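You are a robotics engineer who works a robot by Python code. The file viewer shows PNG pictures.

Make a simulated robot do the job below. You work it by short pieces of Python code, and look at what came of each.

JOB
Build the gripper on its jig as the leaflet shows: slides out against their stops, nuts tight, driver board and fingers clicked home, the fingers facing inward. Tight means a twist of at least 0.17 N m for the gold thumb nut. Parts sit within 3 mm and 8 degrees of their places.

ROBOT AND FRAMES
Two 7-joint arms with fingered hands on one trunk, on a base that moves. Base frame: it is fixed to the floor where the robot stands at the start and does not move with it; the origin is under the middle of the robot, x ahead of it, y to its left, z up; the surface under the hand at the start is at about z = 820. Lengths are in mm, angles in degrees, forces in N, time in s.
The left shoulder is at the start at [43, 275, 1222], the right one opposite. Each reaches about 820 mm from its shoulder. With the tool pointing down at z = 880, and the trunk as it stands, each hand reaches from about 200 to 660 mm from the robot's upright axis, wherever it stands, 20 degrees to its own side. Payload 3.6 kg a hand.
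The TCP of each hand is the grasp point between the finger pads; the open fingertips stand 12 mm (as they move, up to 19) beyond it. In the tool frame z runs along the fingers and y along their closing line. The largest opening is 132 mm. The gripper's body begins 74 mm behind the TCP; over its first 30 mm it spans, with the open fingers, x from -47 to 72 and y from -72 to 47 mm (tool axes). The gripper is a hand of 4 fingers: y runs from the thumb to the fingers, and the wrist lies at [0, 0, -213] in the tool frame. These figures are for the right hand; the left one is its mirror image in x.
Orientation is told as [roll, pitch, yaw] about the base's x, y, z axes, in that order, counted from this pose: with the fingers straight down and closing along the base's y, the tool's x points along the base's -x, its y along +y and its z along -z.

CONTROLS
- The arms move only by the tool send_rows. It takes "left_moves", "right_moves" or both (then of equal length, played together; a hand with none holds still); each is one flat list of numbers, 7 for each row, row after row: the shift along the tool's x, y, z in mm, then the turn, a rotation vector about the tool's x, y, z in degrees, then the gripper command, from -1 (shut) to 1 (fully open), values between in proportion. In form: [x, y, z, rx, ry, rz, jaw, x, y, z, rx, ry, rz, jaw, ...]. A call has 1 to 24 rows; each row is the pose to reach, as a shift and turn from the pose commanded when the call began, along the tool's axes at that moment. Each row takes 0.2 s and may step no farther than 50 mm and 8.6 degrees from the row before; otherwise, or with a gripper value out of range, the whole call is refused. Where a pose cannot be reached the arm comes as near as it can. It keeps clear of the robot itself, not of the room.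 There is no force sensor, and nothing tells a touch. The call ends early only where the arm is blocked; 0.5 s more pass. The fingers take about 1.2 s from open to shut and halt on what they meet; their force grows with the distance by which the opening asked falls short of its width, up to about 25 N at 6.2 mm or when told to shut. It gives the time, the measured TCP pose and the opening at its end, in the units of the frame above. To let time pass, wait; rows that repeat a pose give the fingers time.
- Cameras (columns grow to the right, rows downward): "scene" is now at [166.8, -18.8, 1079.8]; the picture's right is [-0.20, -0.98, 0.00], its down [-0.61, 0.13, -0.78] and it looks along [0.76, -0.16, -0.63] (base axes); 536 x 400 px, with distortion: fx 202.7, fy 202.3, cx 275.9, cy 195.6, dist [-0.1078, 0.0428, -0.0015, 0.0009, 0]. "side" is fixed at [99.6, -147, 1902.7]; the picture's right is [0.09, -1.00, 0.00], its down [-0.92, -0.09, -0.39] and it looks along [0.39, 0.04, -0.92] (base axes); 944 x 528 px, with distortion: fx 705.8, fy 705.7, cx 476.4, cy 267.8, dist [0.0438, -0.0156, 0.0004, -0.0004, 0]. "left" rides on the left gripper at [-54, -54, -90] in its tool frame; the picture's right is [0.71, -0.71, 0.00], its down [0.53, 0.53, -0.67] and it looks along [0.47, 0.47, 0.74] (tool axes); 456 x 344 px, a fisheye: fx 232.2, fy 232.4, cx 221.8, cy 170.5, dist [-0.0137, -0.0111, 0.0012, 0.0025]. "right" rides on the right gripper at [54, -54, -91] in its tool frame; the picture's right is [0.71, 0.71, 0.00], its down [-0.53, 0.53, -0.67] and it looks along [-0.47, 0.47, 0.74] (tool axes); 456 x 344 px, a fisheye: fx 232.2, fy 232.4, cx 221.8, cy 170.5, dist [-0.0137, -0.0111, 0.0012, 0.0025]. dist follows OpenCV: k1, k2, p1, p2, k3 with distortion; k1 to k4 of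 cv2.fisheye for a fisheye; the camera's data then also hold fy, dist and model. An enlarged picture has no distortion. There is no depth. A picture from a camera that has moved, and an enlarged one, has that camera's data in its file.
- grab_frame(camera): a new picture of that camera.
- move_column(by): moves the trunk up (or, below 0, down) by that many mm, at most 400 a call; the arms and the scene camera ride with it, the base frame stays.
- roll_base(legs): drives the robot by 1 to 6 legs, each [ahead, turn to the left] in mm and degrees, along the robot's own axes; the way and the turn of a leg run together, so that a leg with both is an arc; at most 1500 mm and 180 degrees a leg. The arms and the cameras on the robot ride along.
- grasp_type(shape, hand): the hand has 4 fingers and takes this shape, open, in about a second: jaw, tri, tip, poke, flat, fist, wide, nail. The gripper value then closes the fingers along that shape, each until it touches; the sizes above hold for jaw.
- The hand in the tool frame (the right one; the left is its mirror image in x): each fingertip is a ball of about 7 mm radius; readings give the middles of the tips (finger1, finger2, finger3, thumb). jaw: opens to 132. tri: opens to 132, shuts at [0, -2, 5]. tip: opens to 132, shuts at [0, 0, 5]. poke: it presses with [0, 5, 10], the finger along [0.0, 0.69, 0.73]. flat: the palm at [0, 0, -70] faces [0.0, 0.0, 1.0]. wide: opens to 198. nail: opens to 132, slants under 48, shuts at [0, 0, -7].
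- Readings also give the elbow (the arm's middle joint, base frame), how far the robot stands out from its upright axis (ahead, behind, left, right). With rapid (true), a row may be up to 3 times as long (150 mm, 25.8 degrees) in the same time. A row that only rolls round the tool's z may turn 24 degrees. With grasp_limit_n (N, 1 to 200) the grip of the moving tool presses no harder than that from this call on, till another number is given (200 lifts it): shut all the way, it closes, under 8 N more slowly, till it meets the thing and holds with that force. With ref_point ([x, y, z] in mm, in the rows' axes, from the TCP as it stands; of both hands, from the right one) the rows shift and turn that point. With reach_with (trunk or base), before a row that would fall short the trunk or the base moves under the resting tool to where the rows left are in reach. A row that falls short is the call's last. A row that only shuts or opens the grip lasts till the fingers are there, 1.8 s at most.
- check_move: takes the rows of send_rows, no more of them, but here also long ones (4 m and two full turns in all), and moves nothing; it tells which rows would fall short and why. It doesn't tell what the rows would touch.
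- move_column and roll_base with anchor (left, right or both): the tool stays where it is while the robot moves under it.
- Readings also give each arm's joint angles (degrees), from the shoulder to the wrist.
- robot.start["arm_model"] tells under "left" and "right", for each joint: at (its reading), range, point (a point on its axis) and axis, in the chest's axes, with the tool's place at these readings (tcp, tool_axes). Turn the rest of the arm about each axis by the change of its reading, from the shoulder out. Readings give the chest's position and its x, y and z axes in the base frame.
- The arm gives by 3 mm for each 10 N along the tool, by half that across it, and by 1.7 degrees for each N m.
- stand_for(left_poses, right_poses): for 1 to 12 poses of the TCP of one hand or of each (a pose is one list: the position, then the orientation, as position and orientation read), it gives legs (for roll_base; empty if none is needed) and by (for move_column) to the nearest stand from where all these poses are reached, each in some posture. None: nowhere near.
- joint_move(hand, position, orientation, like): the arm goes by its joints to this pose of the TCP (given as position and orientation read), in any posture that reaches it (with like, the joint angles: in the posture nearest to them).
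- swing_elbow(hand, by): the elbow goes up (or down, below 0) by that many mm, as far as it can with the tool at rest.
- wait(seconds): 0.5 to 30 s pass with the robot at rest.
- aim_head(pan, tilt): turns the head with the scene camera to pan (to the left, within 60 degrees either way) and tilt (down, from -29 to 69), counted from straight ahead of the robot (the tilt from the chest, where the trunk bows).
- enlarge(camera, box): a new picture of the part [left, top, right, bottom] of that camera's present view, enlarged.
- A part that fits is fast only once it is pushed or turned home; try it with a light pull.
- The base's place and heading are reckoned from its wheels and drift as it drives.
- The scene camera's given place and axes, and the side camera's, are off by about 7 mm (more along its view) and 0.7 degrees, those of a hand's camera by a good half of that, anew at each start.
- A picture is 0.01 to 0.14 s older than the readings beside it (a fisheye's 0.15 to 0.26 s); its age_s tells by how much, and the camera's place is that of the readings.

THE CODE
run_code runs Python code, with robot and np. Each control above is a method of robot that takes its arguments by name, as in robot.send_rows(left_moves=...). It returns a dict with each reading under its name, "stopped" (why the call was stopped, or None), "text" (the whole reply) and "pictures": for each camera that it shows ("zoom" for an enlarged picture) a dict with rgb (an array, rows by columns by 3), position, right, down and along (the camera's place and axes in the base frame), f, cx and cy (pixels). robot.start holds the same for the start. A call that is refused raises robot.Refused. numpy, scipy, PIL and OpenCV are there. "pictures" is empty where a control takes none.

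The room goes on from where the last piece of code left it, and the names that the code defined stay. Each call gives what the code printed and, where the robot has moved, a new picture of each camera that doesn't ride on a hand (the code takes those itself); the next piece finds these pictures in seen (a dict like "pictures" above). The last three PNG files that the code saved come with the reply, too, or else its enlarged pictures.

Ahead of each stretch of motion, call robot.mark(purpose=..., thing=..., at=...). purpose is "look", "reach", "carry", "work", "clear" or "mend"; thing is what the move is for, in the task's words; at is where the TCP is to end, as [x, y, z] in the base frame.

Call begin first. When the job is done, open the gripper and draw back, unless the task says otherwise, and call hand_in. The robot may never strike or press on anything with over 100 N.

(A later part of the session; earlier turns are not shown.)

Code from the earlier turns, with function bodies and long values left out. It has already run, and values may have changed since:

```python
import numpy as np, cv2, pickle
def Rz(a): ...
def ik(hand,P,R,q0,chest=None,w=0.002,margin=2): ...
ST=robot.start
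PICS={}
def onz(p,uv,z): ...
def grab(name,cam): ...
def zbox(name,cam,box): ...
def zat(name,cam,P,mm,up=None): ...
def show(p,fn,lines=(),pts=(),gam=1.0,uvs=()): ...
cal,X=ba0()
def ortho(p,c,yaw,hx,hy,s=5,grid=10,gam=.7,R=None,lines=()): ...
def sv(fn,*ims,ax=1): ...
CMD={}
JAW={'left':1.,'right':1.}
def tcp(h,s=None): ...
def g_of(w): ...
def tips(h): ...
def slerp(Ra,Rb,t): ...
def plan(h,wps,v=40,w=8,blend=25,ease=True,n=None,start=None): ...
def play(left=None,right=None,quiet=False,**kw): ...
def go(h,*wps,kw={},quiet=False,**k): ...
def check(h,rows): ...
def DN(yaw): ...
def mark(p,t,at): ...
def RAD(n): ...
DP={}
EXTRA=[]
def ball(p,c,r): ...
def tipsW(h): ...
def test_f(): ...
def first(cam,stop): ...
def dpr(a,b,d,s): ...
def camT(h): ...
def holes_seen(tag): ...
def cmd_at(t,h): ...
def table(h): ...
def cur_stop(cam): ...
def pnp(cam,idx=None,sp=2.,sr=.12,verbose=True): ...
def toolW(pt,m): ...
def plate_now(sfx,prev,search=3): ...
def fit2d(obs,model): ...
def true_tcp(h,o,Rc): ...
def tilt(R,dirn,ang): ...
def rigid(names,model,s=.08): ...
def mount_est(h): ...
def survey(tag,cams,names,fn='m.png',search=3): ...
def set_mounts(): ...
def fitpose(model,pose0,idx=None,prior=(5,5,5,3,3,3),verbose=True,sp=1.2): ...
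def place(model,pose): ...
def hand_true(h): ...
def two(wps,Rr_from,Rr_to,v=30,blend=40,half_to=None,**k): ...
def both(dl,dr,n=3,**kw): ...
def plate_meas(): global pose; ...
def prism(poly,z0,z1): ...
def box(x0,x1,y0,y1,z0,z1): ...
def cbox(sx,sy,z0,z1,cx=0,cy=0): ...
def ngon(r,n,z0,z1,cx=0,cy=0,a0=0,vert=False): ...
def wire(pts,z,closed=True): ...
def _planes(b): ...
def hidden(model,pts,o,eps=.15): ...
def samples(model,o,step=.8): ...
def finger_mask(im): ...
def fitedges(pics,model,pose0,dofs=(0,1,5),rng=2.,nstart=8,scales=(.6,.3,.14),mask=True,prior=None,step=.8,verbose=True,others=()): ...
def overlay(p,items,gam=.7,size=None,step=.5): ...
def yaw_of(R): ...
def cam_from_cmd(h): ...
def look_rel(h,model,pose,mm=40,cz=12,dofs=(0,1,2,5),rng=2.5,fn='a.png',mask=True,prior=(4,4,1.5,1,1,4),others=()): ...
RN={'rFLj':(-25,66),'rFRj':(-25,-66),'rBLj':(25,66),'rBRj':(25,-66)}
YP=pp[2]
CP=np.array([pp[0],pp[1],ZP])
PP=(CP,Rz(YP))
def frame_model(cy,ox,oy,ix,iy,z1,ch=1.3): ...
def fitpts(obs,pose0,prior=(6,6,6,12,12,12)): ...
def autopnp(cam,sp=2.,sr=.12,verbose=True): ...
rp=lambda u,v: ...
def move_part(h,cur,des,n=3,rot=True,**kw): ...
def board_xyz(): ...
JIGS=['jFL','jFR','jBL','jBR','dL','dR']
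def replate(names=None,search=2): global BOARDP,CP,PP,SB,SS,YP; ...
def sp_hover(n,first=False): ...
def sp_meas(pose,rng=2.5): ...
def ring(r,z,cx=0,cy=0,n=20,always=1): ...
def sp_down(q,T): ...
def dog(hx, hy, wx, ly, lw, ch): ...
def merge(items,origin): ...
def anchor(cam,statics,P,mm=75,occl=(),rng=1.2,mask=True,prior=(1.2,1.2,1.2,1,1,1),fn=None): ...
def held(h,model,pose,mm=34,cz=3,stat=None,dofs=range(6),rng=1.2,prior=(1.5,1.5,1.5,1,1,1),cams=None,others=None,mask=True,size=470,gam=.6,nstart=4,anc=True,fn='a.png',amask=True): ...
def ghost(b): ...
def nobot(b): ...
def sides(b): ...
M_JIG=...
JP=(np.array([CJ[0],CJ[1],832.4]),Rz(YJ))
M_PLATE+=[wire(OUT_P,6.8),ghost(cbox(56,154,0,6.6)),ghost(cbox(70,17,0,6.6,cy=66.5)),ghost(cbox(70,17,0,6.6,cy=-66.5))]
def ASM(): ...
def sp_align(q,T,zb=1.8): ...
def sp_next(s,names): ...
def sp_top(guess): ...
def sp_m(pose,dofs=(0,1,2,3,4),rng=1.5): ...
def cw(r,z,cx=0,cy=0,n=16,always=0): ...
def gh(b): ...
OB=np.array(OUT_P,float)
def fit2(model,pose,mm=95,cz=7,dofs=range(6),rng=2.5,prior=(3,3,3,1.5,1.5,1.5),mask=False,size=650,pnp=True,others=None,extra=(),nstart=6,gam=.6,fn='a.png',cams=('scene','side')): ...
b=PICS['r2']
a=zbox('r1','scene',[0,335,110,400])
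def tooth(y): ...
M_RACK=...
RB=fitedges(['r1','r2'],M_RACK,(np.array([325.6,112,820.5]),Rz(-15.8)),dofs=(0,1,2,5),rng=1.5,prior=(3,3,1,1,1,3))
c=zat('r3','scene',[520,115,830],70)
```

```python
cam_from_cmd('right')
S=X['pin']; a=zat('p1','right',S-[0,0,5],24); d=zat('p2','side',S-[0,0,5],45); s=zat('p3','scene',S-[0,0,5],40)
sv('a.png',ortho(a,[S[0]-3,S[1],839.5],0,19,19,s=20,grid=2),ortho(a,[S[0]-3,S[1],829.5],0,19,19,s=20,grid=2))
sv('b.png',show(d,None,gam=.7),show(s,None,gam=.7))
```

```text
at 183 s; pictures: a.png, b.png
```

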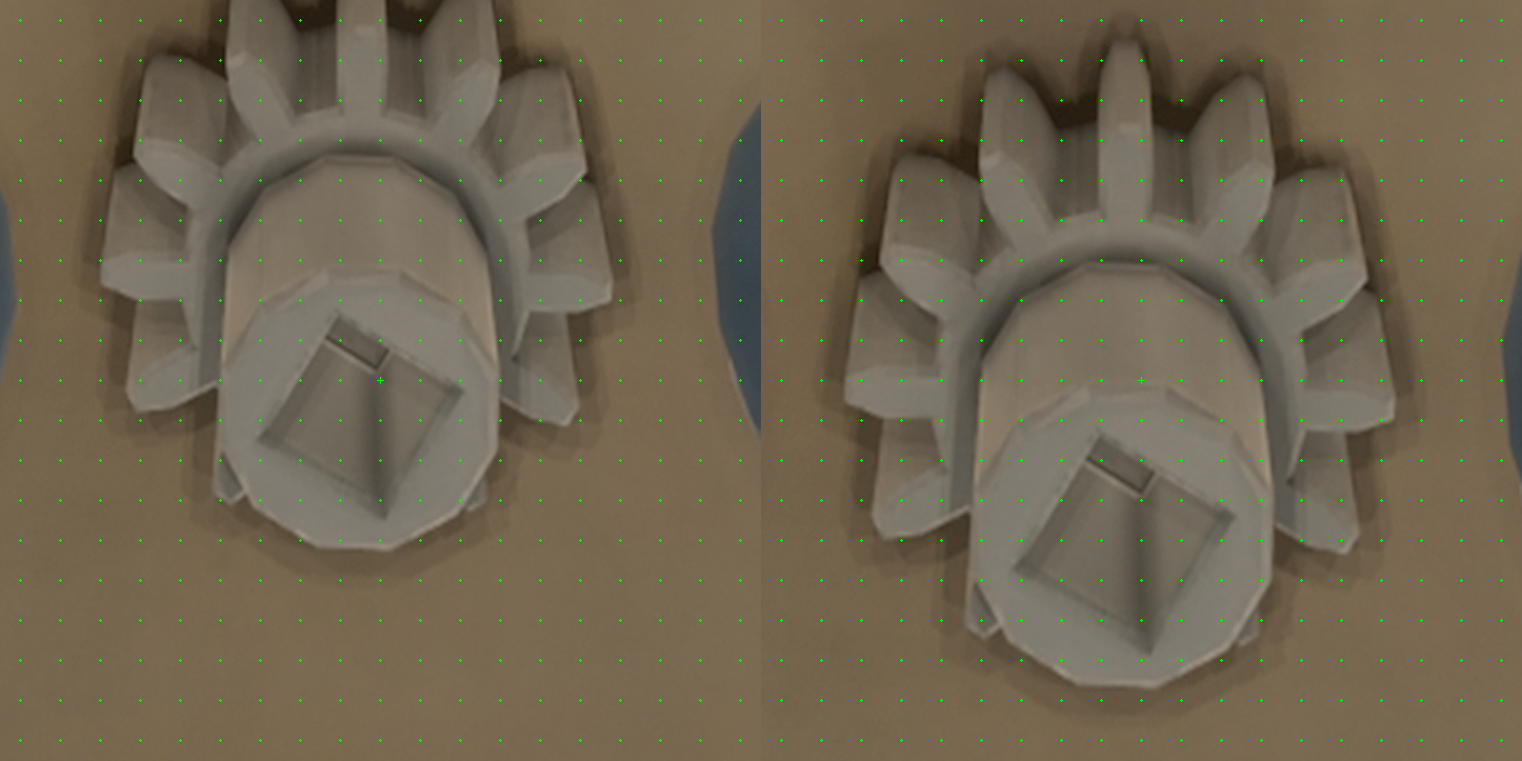

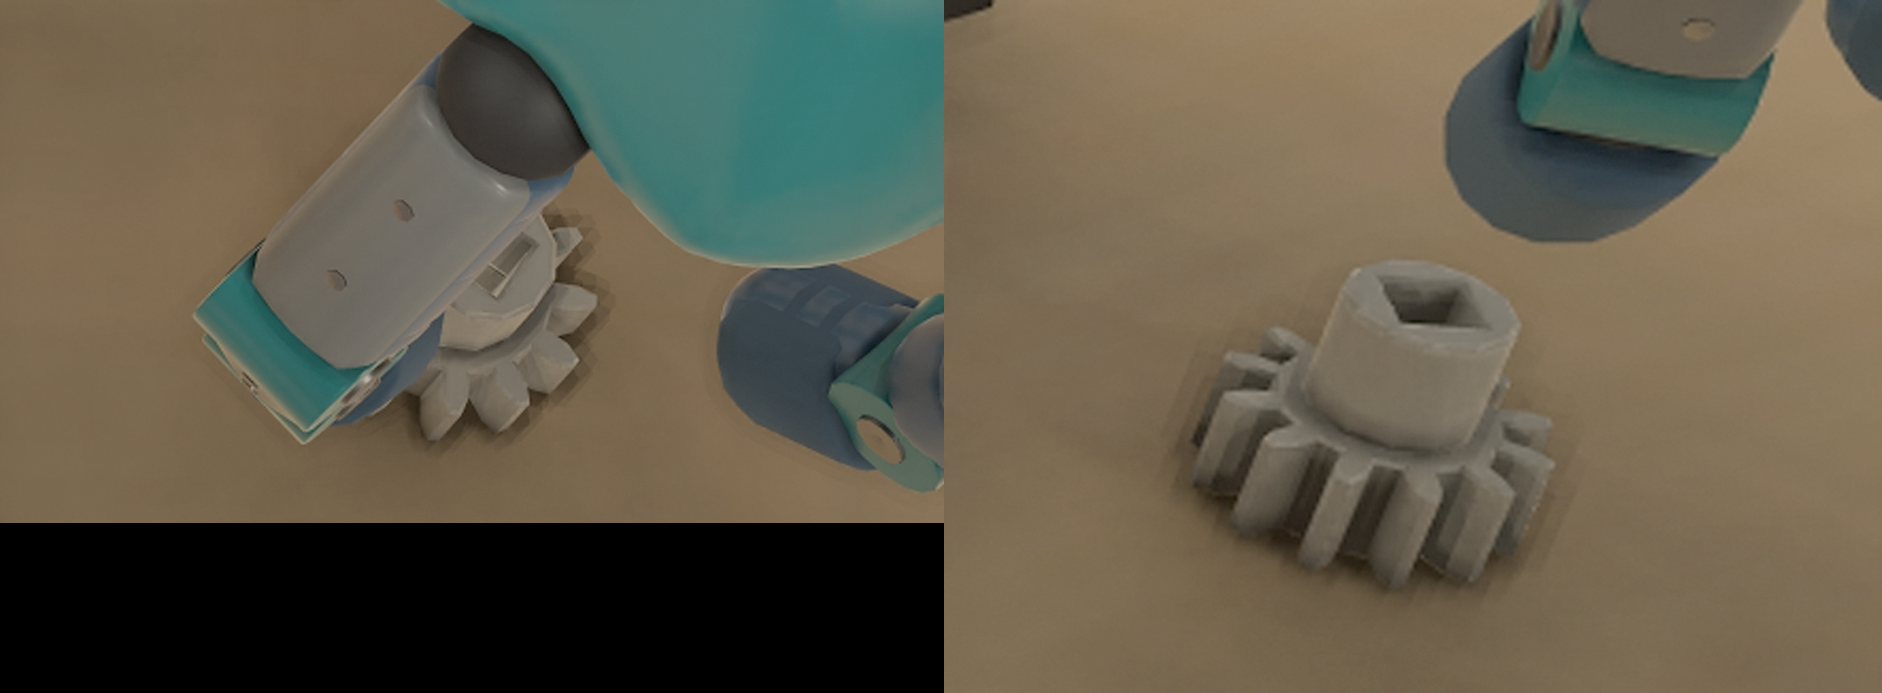

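```python
def gtooth(a):
    p=np.array([(9.3,-1.05),(11.3,-1.25),(13.8,-.55),(13.8,.55),(11.3,1.25),(9.3,1.05)])@Rz(a)[:2,:2].T; d=prism(p,0,9.5); d['smooth']=True; return d
M_PIN=[gh(ngon(9.4,12,0,9.5)),ngon(7.2,12,9.5,19.4,a0=15),wire([(3.6,3.6),(-3.6,3.6),(-3.6,-3.6),(3.6,-3.6)],19.9)]+[gtooth(30*i) for i in range(12)]
qp,im=look_rel('right',M_PIN,(np.array([442.5,-413.7,819.6]),Rz(-32)),mm=24,cz=12,dofs=(0,1,2,5),rng=1.5,prior=(3,3,1.5,1,1,3),fn=None)
yp=yaw_of(qp[1])
PL,RL=CMD['left']
mark('reach','pinion',[qp[0][0],qp[0][1],842])
L=plan('left',[(PL+[0,0,48],None,g_of(90)),([335,70,915],DN(-18),g_of(40)),([326,112.3,872],DN(-16.3),g_of(30))],v=40,blend=28)
Rr=plan('right',[([qp[0][0],qp[0][1],858],DN(yp+115),g_of(28))],n=len(L))
check('left',L)
play(left=L,right=Rr)
qp2,im2=look_rel('right',M_PIN,qp,mm=24,cz=12,dofs=(0,1,2,5),rng=1.5,prior=(3,3,1.5,1,1,3),fn=None)
qb,im3=look_rel('left',M_RACK,(np.array([326,112.3,820.3]),Rz(-16.3)),mm=52,cz=12,dofs=(0,1,2,5),rng=1.5,prior=(3,3,1.5,1,1,3),fn=None)
sv('a.png',im,im2,im3)
```

```text
edgefit [ 442.75 -413.56  820.63] rpy [  0.     0.   -31.75] moved [0.25 0.14 1.03 0.   0.   0.25] [np.float64(3.18)] [478]
left 8 rows: every row is in reach
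left t=185.0 P [325.7 111.6 872.5] o [  0.2   0.1 -16.3] meas-cmd [-0.3 -0.7  0.5] [ 0.22  0.04 -0.  ] w 30.5 q [  81   47 -104  138 -116   69   19]
right t=185.0 P [ 444.4 -413.7  857.4] o [ 0.2 -0.1 83.4] meas-cmd [ 1.65 -0.14 -0.6 ] [0.12 0.19 0.15] w 28.2 q [  55   58  -65   92 -104   79   38]
edgefit [ 445.11 -414.13  820.44] rpy [  0.     0.   -32.38] moved [ 2.36 -0.57 -0.19  0.    0.   -0.63] [np.float64(2.8)] [323]
edgefit [326.46 112.8  819.87] rpy [  0.     0.   -17.06] moved [ 0.46  0.5  -0.43  0.    0.   -0.76] [np.float64(2.76)] [681]
at 185 s; pictures: scene, side, a.png
```

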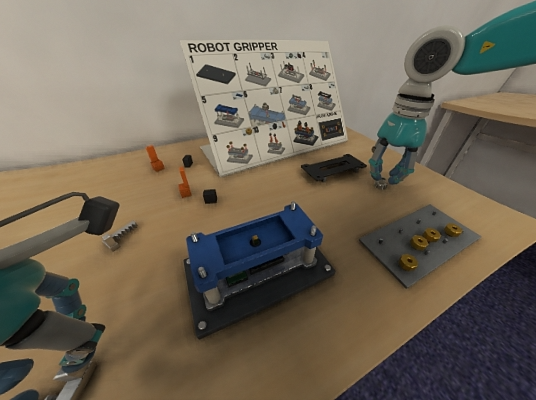

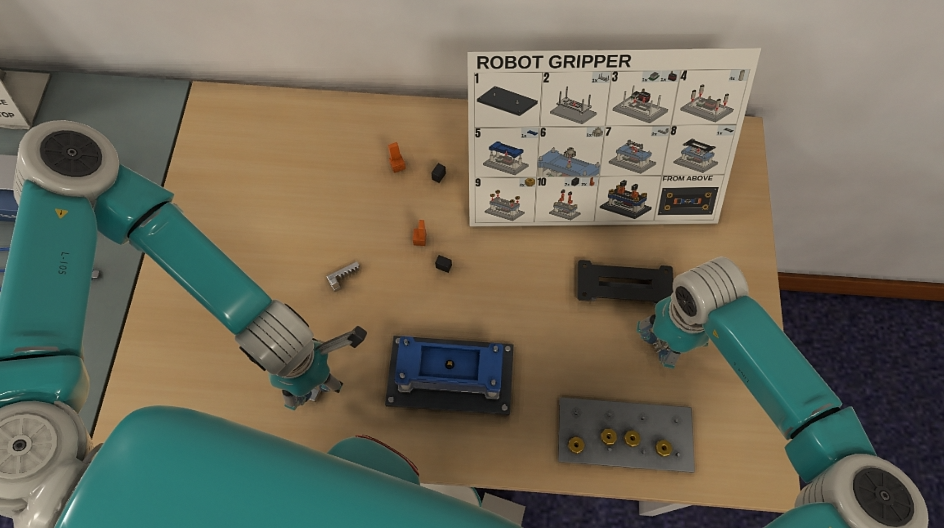

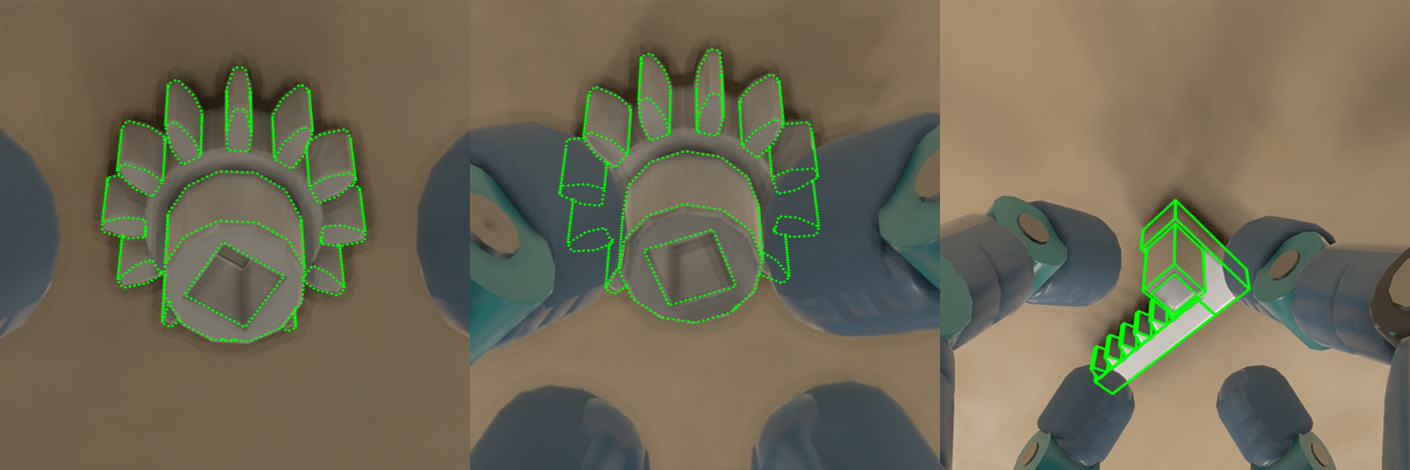

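```python
replate()
d=zat('d1','side',CP+[0,0,55],75); s=zat('s1','scene',CP+[0,0,55],70); s2=zat('s2','scene',CP+[0,0,55],18); d2=zat('d2','side',CP+[0,0,55],30)
sv('a.png',ortho(d,np.r_[CP[:2],893],YP,32,55,s=12,grid=5),ortho(s,np.r_[CP[:2],893],YP,32,55,s=12,grid=5),ax=0)
sv('b.png',show(s2,None,gam=.6),show(d2,None,gam=.6))
```

```text
plate [365.   -88.17   1.31] was [364.5  -87.81] 0.87 res [0.14 0.09 0.12 0.05 0.07 0.04 0.42 0.01]
at 185 s; pictures: m.png, a.png, b.png
```

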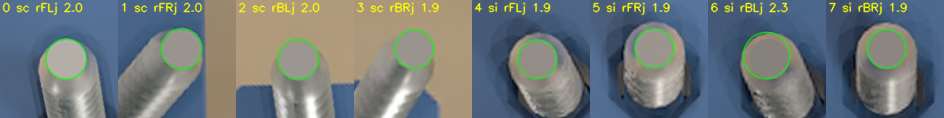

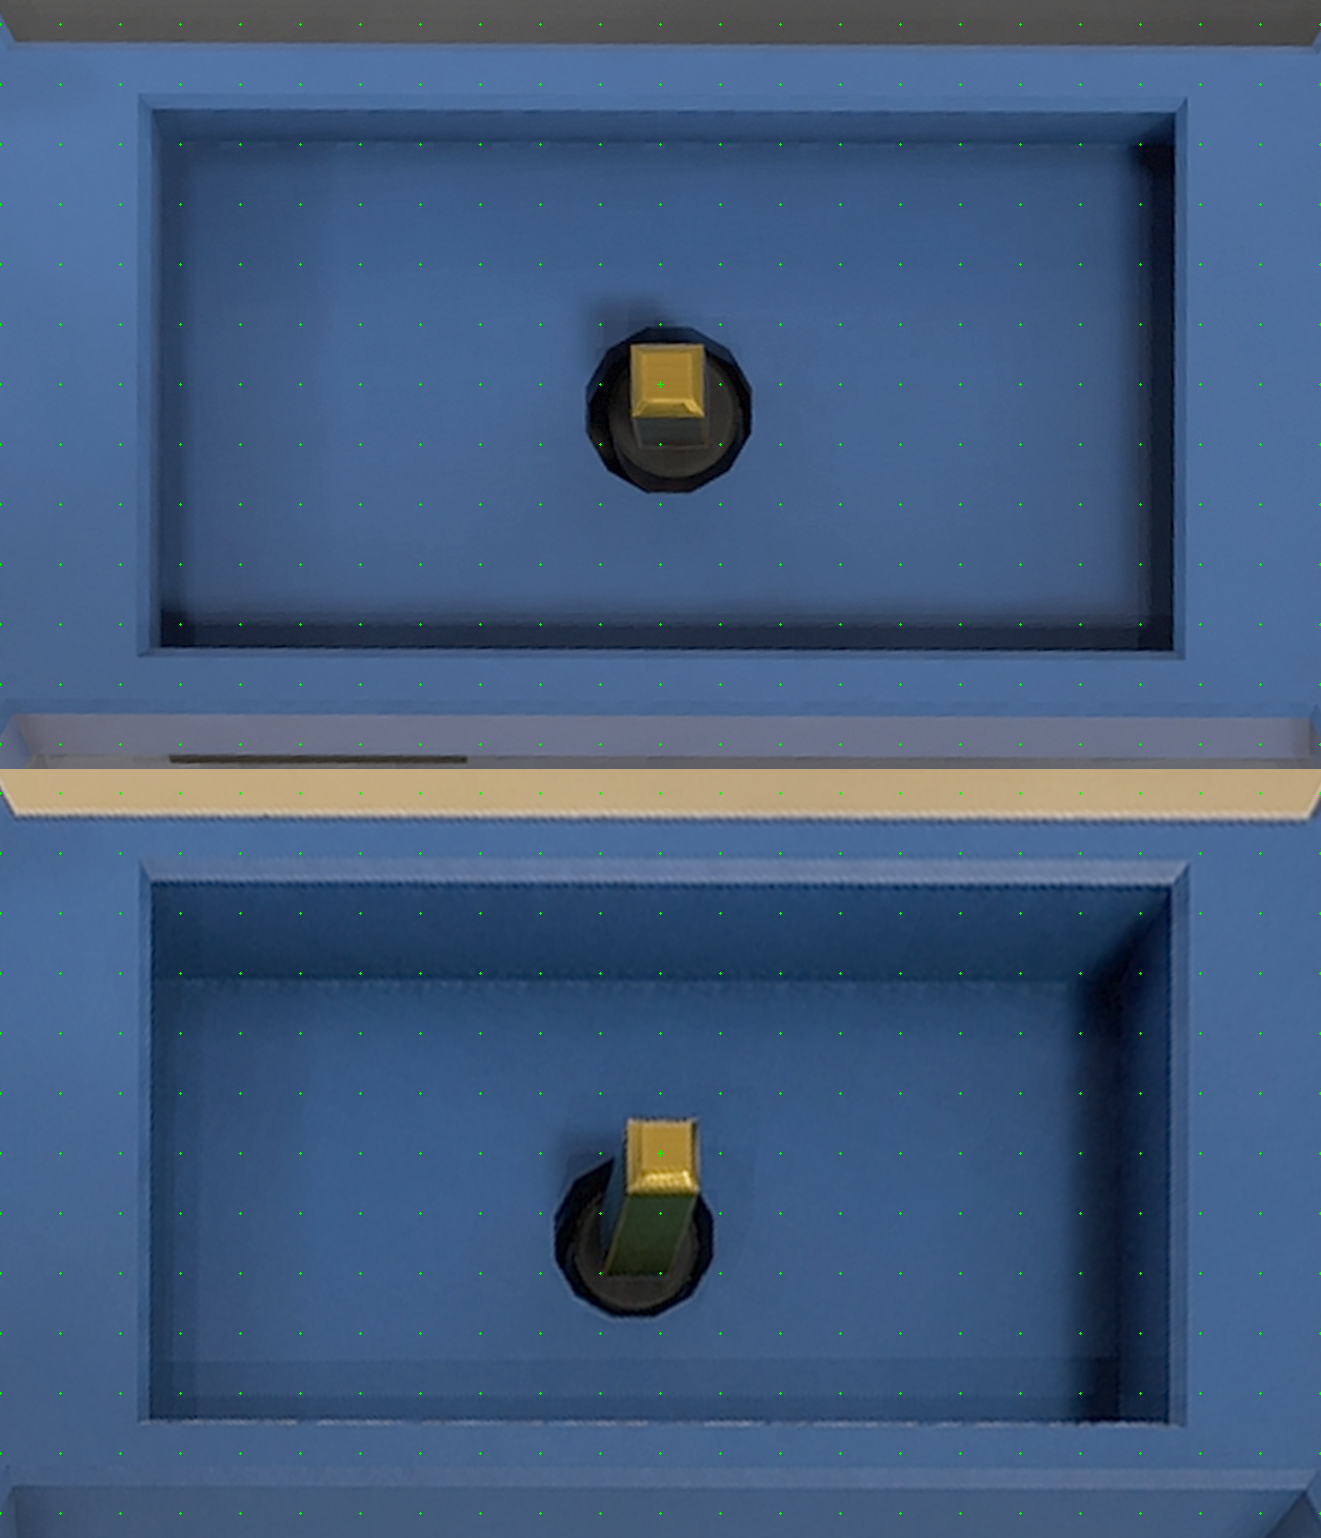

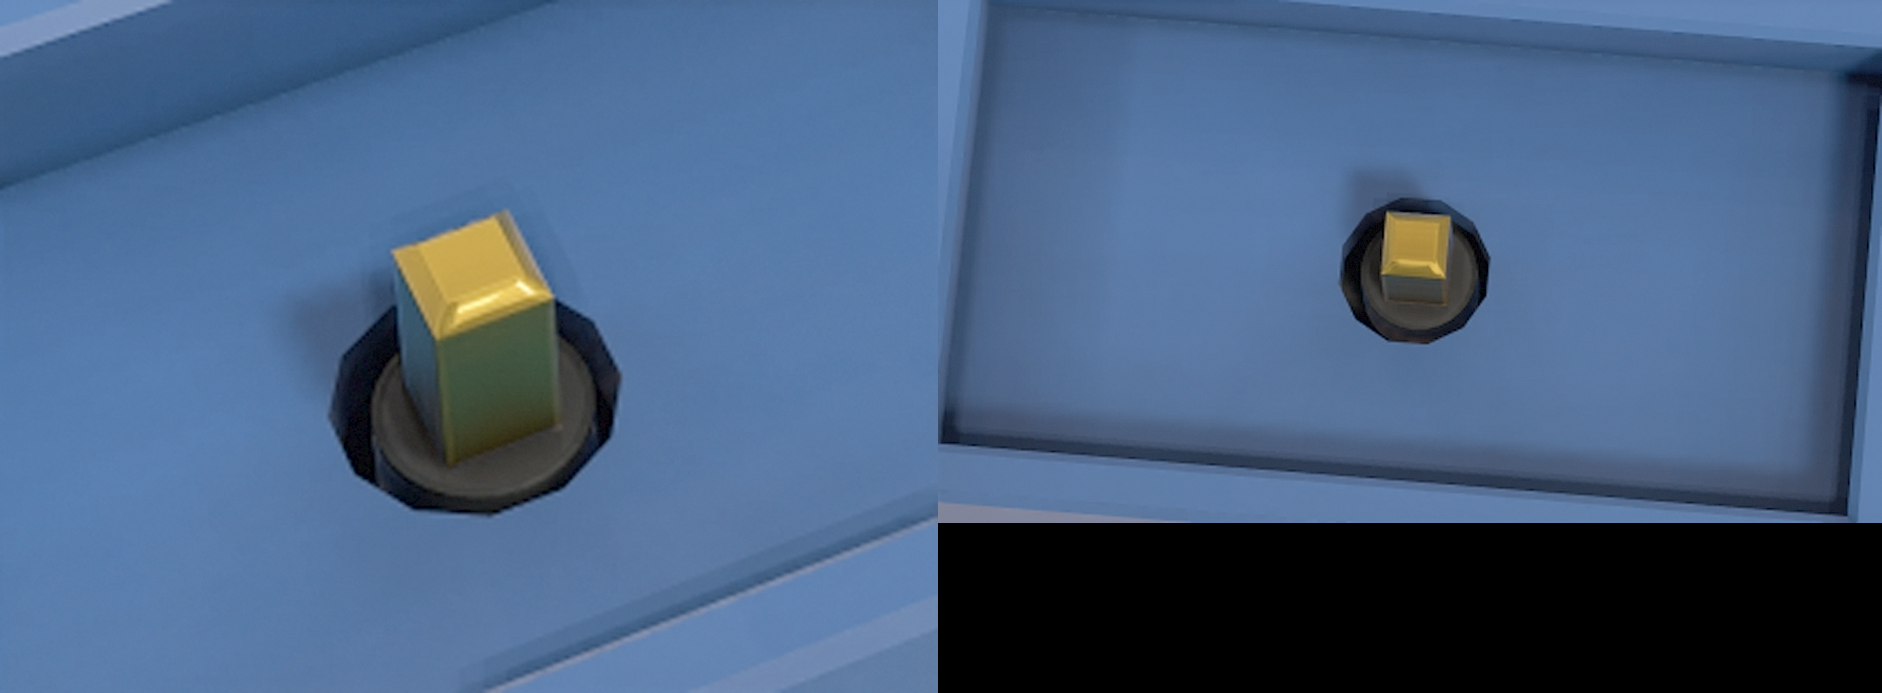

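```python
ch=1.0
def outl(d):
    return OB-np.sign(OB)*d
M_BLUE=[gh(box(-34.4,34.4,58.3,74,0,15)),gh(box(-34.4,34.4,-74,-58.3,0,15)),gh(box(-27.2,27.2,43.4,76.2,0,15)),gh(box(-27.2,27.2,-76.2,-43.4,0,15)),
        gh(box(23.1,27.2,-44,44,0,15)),gh(box(-27.2,-23.1,-44,44,0,15)),gh(box(-27.4,27.4,-44,44,0,4.9)),gh(box(22.5,27.9,-54,54,1,14)),gh(box(-27.9,-22.5,-54,54,1,14)),gh(box(-27.9,27.9,42.7,76.9,1,14)),gh(box(-27.9,27.9,-76.9,-42.7,1,14)),
        wire(OB,14),wire(OB,1),wire([(22.4,42.6),(-22.4,42.6),(-22.4,-42.6),(22.4,-42.6)],14),wire([(23.4,43.6),(-23.4,43.6),(-23.4,-43.6),(23.4,-43.6)],15),cw(7,5,n=12)]
UP=fitedges(['d1','s1'],M_BLUE,(CP+Rz(YP)@[.65,-.3,0]+[0,0,878-CP[2]],Rz(YP-.2)),dofs=(0,1,2,5),rng=.5,mask=False)
M_SH=[cbox(6,6,-10,-1),wire([(2,2),(-2,2),(-2,-2),(2,-2)],0)]
SH=fitedges(['d2','s2'],M_SH,(CP+Rz(YP)@[.5,-.6,0]+[0,0,892.8-CP[2]],Rz(YP)),dofs=(0,1,2,5),rng=.5,mask=False,step=.3)
sv('b.png',overlay('s2',[(M_SH,SH),(M_BLUE,UP)],size=450),overlay('s1',[(M_SH,SH),(M_BLUE,UP)],size=450))
c=qp2[0]; mark('reach','pinion',[c[0],c[1],842.5])
go('right',([c[0],c[1],842.8],None,g_of(24)),n=3,quiet=True)
play(right=[(*CMD['right'],g_of(6))]*2,grasp_limit_n=200); print(tips('right'))
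P,R=CMD['right']; mark('carry','pinion',[SH[0][0],SH[0][1],906])
play(right=[(P+[0,0,z],R,JAW['right']) for z in (3,9,18,30)]); print(tips('right'))
qp3,im=look_rel('right',M_PIN,(c+[0,0,30],qp2[1]),mm=26,cz=12,dofs=range(6),rng=1.5,prior=(3,3,1.5,2,2,3))
print(qp3[0]-CMD['right'][0])
```

```text
edgefit [365.44 -88.26 878.64] rpy [0.   0.   1.13] moved [-0.22  0.19  0.64  0.    0.    0.02] [np.float64(3.37), np.float64(3.51)] [1283, 1223]
edgefit [365.48 -88.68 893.03] rpy [0.  0.  1.8] moved [-0.04  0.08  0.23  0.    0.    0.49] [np.float64(4.04), np.float64(4.25)] [275, 267]
right t=187.3 P [ 447.5 -413.4  842.9] o [ 0.2 -0.1 83.5] meas-cmd [2.39 0.73 0.1 ] [0.12 0.19 0.25] w 12.4 q [  54   57  -65   90 -105   78   37]
[[ 14.3  -0.2   6.4]
 [  0.5  11.2   3.7]
 [-15.1   0.2   5.8]
 [  0.  -10.5   4. ]]
right t=188.7 P [ 446.  -414.6  872.9] o [ 0.1 -0.1 83.5] meas-cmd [ 0.89 -0.47  0.1 ] [0.11 0.09 0.25] w 12.5 q [  56   59  -64   92 -103   80   38]
[[ 14.3  -0.2   6.4]
 [  0.5  11.2   3.7]
 [-15.1   0.2   5.8]
 [  0.  -10.5   4. ]]
edgefit [ 446.49 -415.31  851.81] rpy [  0.47  -2.2  -33.73] moved [ 1.38 -1.18  1.37 -0.81 -2.1  -1.35] [np.float64(2.59)] [200]
[  1.38  -1.18 -20.99]
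at 189 s; pictures: scene, side, b.png, a.png
```

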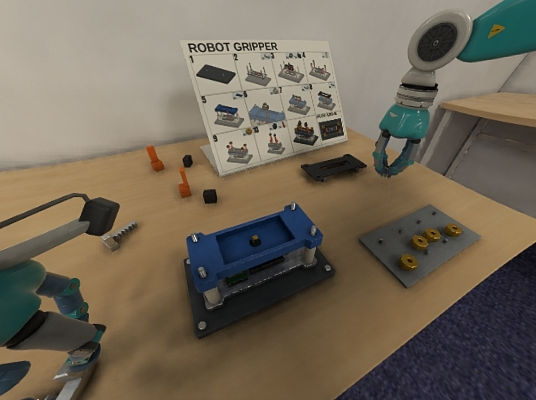

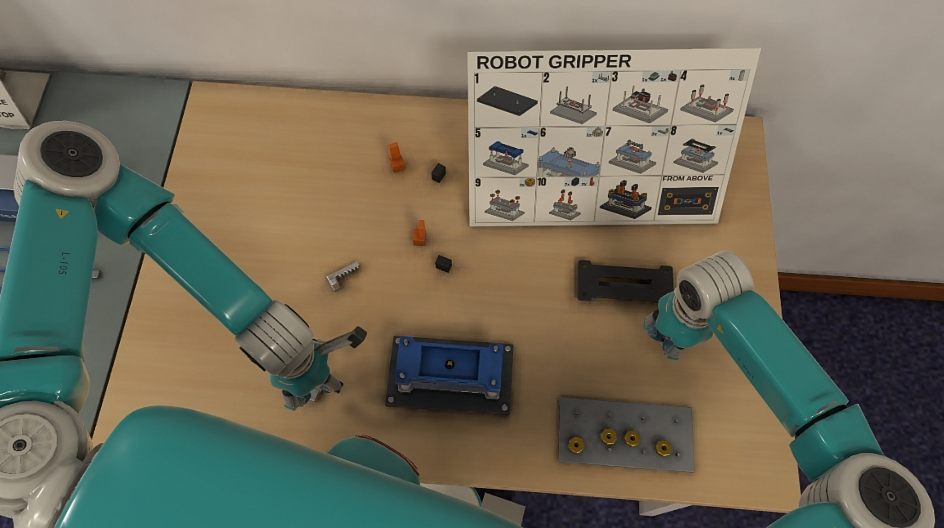

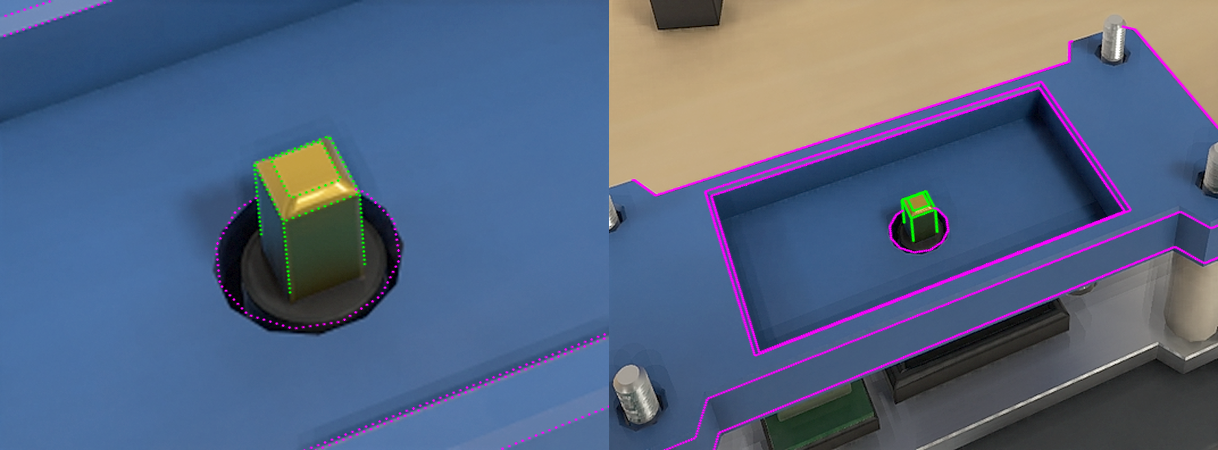

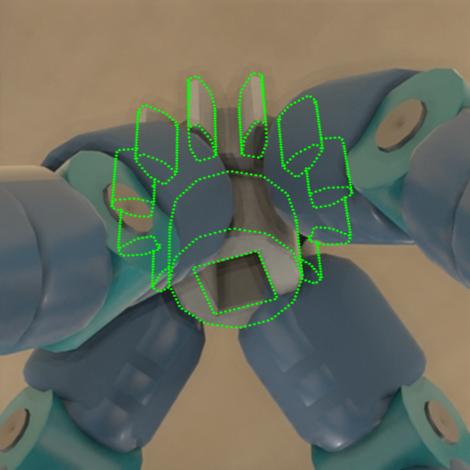

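```python
_ASM0=ASM
def ASM(): return [(M_JIG,JP),(M_PLATE,PP),(M_BLUE,UP)]+EXTRA
EXTRA=[(M_SH,SH)]
P,R=CMD['right']; dy=(1.5-90)-yaw_of(qp3[1]); Rn=Rz(dy)@R; off=Rz(dy)@np.array([.7,-.6,-21.5]); Pn=np.r_[SH[0][:2],900.5]-off
mark('carry','pinion',[SH[0][0],SH[0][1],906])
go('right',([435,-370,945],slerp(R,Rn,.15)),([Pn[0]+3,Pn[1]-15,948],Rn),(Pn,Rn),v=38,w=8,blend=30); print(tips('right'))
def rescene():
    survey('s',['scene'],JIGS+list(RN),search=1.5,fn=None); autopnp('scene')
def heldb(h,model,pose,mm=30,cz=8,dofs=range(6),rng=1.5,prior=(3,3,3,1.5,1.5,2),size=600,amm=75,cams=None,nstart=6,step=.5):
    rescene(); cams=cams or [h,'scene']
    if h in cams:
        DP.pop(grab('_',h)['stop'],None)
        anchor(h,ASM(),np.r_[UP[0][:2],890],mm=amm,occl=[(model,pose)],mask=False,rng=2.5,prior=(2,2,2,1,1,1),fn='b.png')
    Ps=[zat('h_'+c,c,pose[0]+[0,0,cz],mm*(1.6 if c=='side' else 1.25 if c=='scene' else 1)) for c in cams]
    q=fitedges(Ps,model,pose,dofs=dofs,rng=rng,prior=prior,nstart=nstart,mask=False,others=ASM(),step=step)
    ims=[overlay(p,[(model,q),(merge(ASM(),CP),(CP,np.eye(3)))],gam=.6,size=size,step=.4) for p in Ps]
    w=int(size*1.15); sv('a.png',*[i[:,max(0,(i.shape[1]-w)//2):(i.shape[1]+w)//2] for i in ims]); return q
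Pt=tcp('right')[0]
q=heldb('right',M_PIN,(Pt+off,Rz(-88.5)),mm=26,rng=2.5); print(q[0]-SH[0])
```

```text
right t=191.5 P [368.7 -88.9 921. ] o [-0.2  0.  28.4] meas-cmd [ 3.13 -1.14 -1.  ] [-0.18 -0.1  -0.08] w 12.5 q [  67   22  -68  109 -110   98  145]
[[ 14.3  -0.2   6.4]
 [  0.5  11.2   3.7]
 [-13.4   0.6   6.1]
 [  0.  -10.5   4. ]]
pnp scene dp [-0.06  0.12  0.09 -0.   -0.01 -0.  ] +- [0.19 0.2  0.18] used {'jFL': 0.6, 'jFR': 0.1, 'rFLj': 0.4, 'rFRj': 0.6, 'rBLj': 0.2, 'rBRj': 0.4}
anchor right shift [-0.46 -2.53  4.13] ('true-cmd', array([ 1.85, -2.91,  1.88]))
edgefit [368.64 -88.98 896.91] rpy [  0.89  -0.6  -86.39] moved [ 0.03  0.84 -2.59 -0.56 -0.91  2.12] [np.float64(1.42), np.float64(1.74)] [790, 779]
[ 3.16 -0.3   3.88]
at 192 s; pictures: scene, side, b.png, a.png
```

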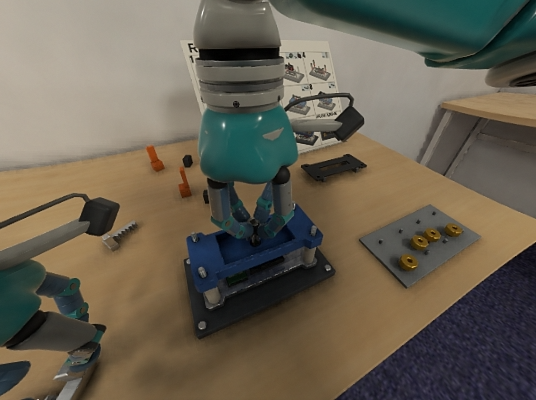

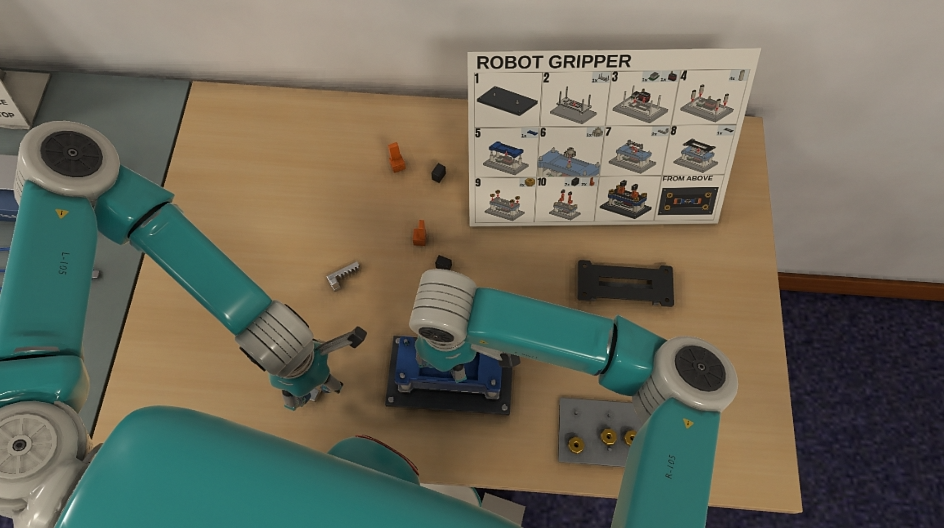

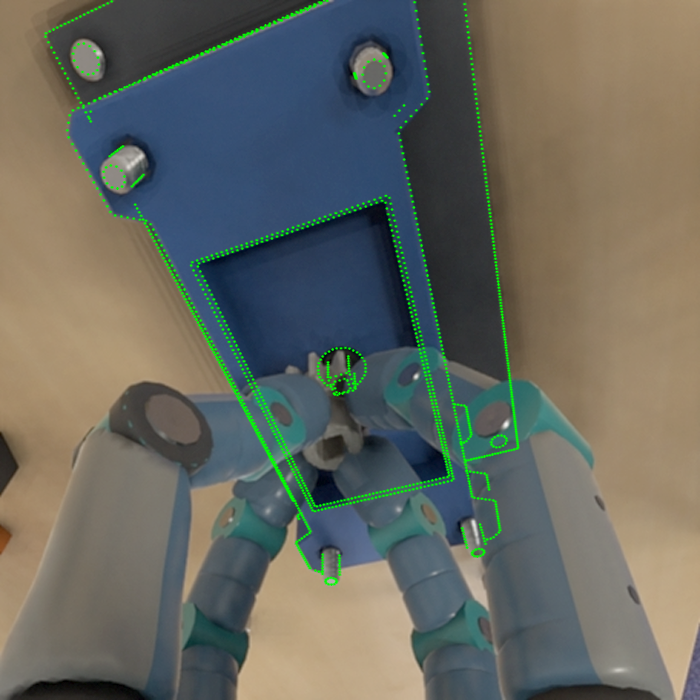

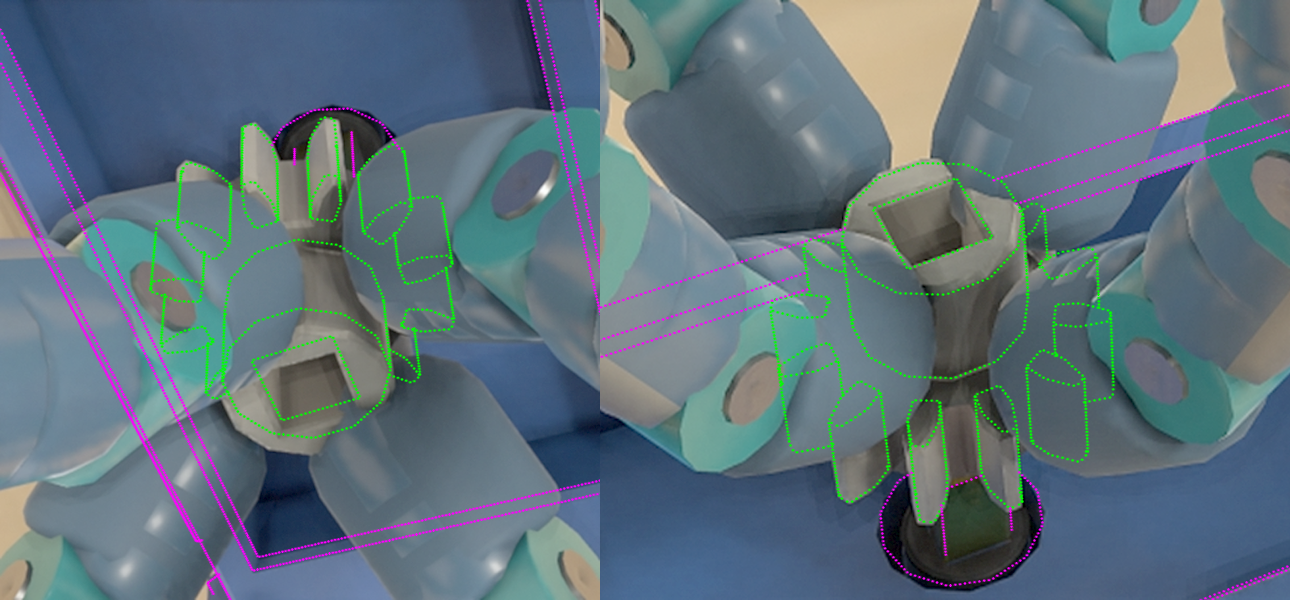

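```python
def finger_mask(im):
    hsv=cv2.cvtColor(cv2.GaussianBlur(im,(0,0),1.5),cv2.COLOR_RGB2HSV)
    if MASKMODE[0]=='all': m=((hsv[...,0]>72)&(hsv[...,0]<112)&(hsv[...,1]>45)&(hsv[...,2]>18)).astype(np.uint8)
    else: m=((hsv[...,0]>72)&(hsv[...,0]<112)&(hsv[...,1]>45)&(hsv[...,2]>18)).astype(np.uint8)
    if MASKMODE[0]=='in': return cv2.erode(m,np.ones((MASKMODE[1],)*2,np.uint8))>0
    return cv2.dilate(cv2.morphologyEx(m,cv2.MORPH_OPEN,np.ones((5,5),np.uint8)),np.ones((7,7),np.uint8))>0
MASKMODE=['in',41]
DP.pop(grab('_','right')['stop'],None)
survey('s',['right'],JIGS+list(RN),search=4,fn='m.png'); autopnp('right')
Ph=zat('h_r','right',q[0]+[0,0,8],26); Psn=zat('h_s','scene',q[0]+[0,0,8],32)
g0=(np.array([368.3,-89.5,899.5]),Rz(-87.5))
qh=fitedges([Ph],M_PIN,g0,dofs=(0,1,2,5),rng=3,prior=(4,4,4,2,2,3),others=ASM(),step=.5)
qs=fitedges([Psn],M_PIN,g0,dofs=(0,1,2,5),rng=3,prior=(4,4,4,2,2,3),others=ASM(),step=.5)
qq=fitedges([Ph,Psn],M_PIN,g0,dofs=range(6),rng=2.5,prior=(4,4,4,2,2,3),others=ASM(),step=.5)
sv('a.png',*[overlay(p,[(M_PIN,qq),(merge(ASM(),CP),(CP,np.eye(3)))],gam=.6,size=690,step=.4) for p in (Ph,Psn)])
```

```text
pnp right dp [-0.47 -2.67  4.43 -0.13  0.08 -0.04] +- [0.2  0.17 0.18] used {'jBR': 1.6, 'rFLj': 1.5, 'rFRj': 1.9, 'rBLj': 0.8, 'rBRj': 0.7}
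   true tcp [367.33 -91.04 923.98] -cmd [ 1.76 -3.28  1.98]
edgefit [367.47 -92.72 903.07] rpy [  0.     0.   -87.75] moved [-0.83 -3.22  3.57  0.    0.   -0.25] [np.float64(2.49)] [473]
edgefit [366.11 -88.28 899.42] rpy [  0.     0.   -86.77] moved [-2.19  1.22 -0.08  0.    0.    0.73] [np.float64(2.49)] [503]
edgefit [368.7  -89.21 896.47] rpy [ -0.18  -0.58 -87.12] moved [ 0.4   0.29 -3.03 -0.58  0.15  0.38] [np.float64(1.93), np.float64(2.34)] [473, 503]
at 192 s; pictures: m.png, a.png
```

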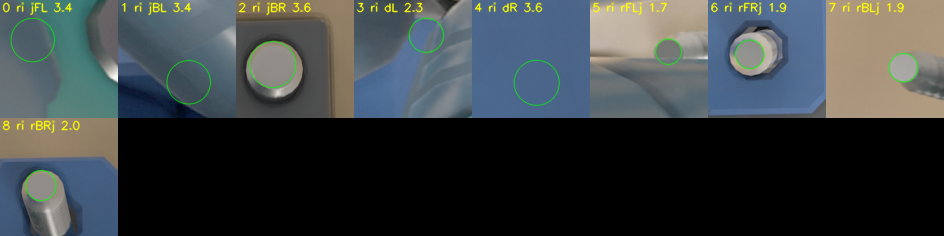

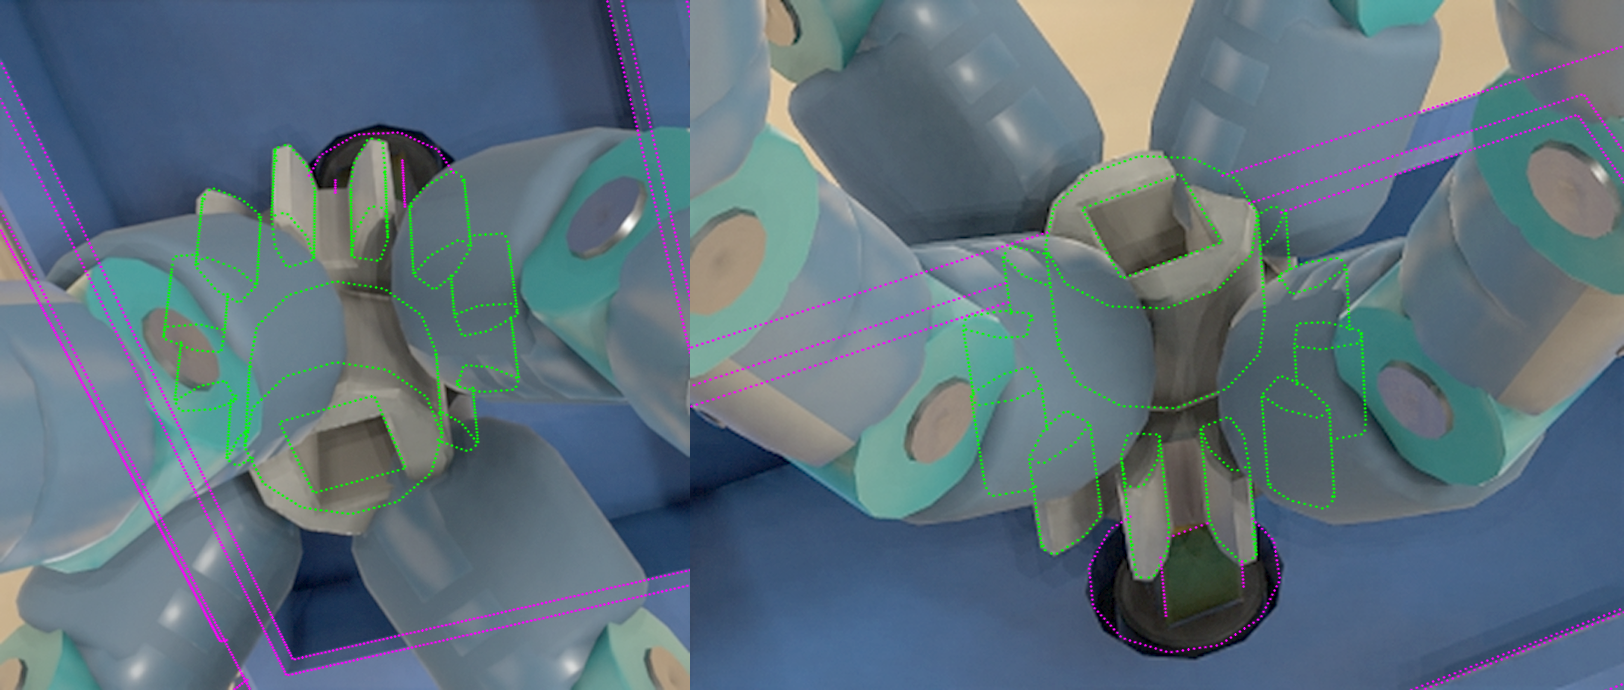

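```python
M_PIN=[gh(ngon(9.4,12,0,9.5)),ngon(7.3,12,9.5,20.0,a0=15),wire([(3.6,3.6),(-3.6,3.6),(-3.6,-3.6),(3.6,-3.6)],20.5)]+[gtooth(30*i) for i in range(12)]
des=(np.r_[SH[0][:2],895.0],Rz(-88.4))
mark('carry','pinion',[SH[0][0],SH[0][1],906])
move_part('right',(qq[0],Rz(-87.1)),des,n=3)
def pin_m(g0):
    rescene(); survey('s',['right'],['jBR']+list(RN),search=4,fn=None); autopnp('right')
    anchor('right',ASM(),np.r_[UP[0][:2],890],mm=75,occl=[(M_PIN,g0)],mask=False,rng=1,prior=(1,1,1,1,1,1))
    Ph=zat('h_r','right',g0[0]+[0,0,8],26); Psn=zat('h_s','scene',g0[0]+[0,0,8],32)
    qq=fitedges([Ph,Psn],M_PIN,g0,dofs=range(6),rng=2,prior=(4,4,4,2,2,3),others=ASM(),step=.5)
    sv('a.png',*[overlay(p,[(M_PIN,qq),(merge(ASM(),CP),(CP,np.eye(3)))],gam=.6,size=690,step=.4) for p in (Ph,Psn)]); print(qq[0]-SH[0]); return qq
qq=pin_m(des)
```

```text
right t=192.4 P [365.5 -86.8 919. ] o [ 0.   0.  27.4] meas-cmd [ 3.19  0.4  -1.53] [0.   0.   0.22] w 12.5 q [  67   21  -68  110 -110   99  146]
pnp scene dp [-0.07  0.07  0.09  0.   -0.01 -0.01] +- [0.19 0.2  0.18] used {'jFL': 0.5, 'jFR': 0.2, 'rFLj': 0.5, 'rFRj': 0.5, 'rBLj': 0.3, 'rBRj': 0.3}
pnp right dp [ 0.3  -0.75  1.63 -0.01 -0.06 -0.06] +- [0.19 0.16 0.18] used {'jBR': 0.9, 'rFLj': 0.6, 'rFRj': 0.7, 'rBLj': 0.2, 'rBRj': 1.2}
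   true tcp [364.4  -87.5  920.16] -cmd [ 2.09 -0.3  -0.37]
anchor right shift [0.05 0.19 0.15] ('true-cmd', array([ 2.14, -0.1 , -0.22]))
edgefit [365.2  -87.08 895.59] rpy [  0.21  -0.31 -87.77] moved [-0.28  1.6   0.59 -0.31 -0.22  0.64] [np.float64(2.0), np.float64(2.48)] [503, 483]
[-0.28  1.6   2.56]
at 192 s; pictures: scene, side, a.png
```

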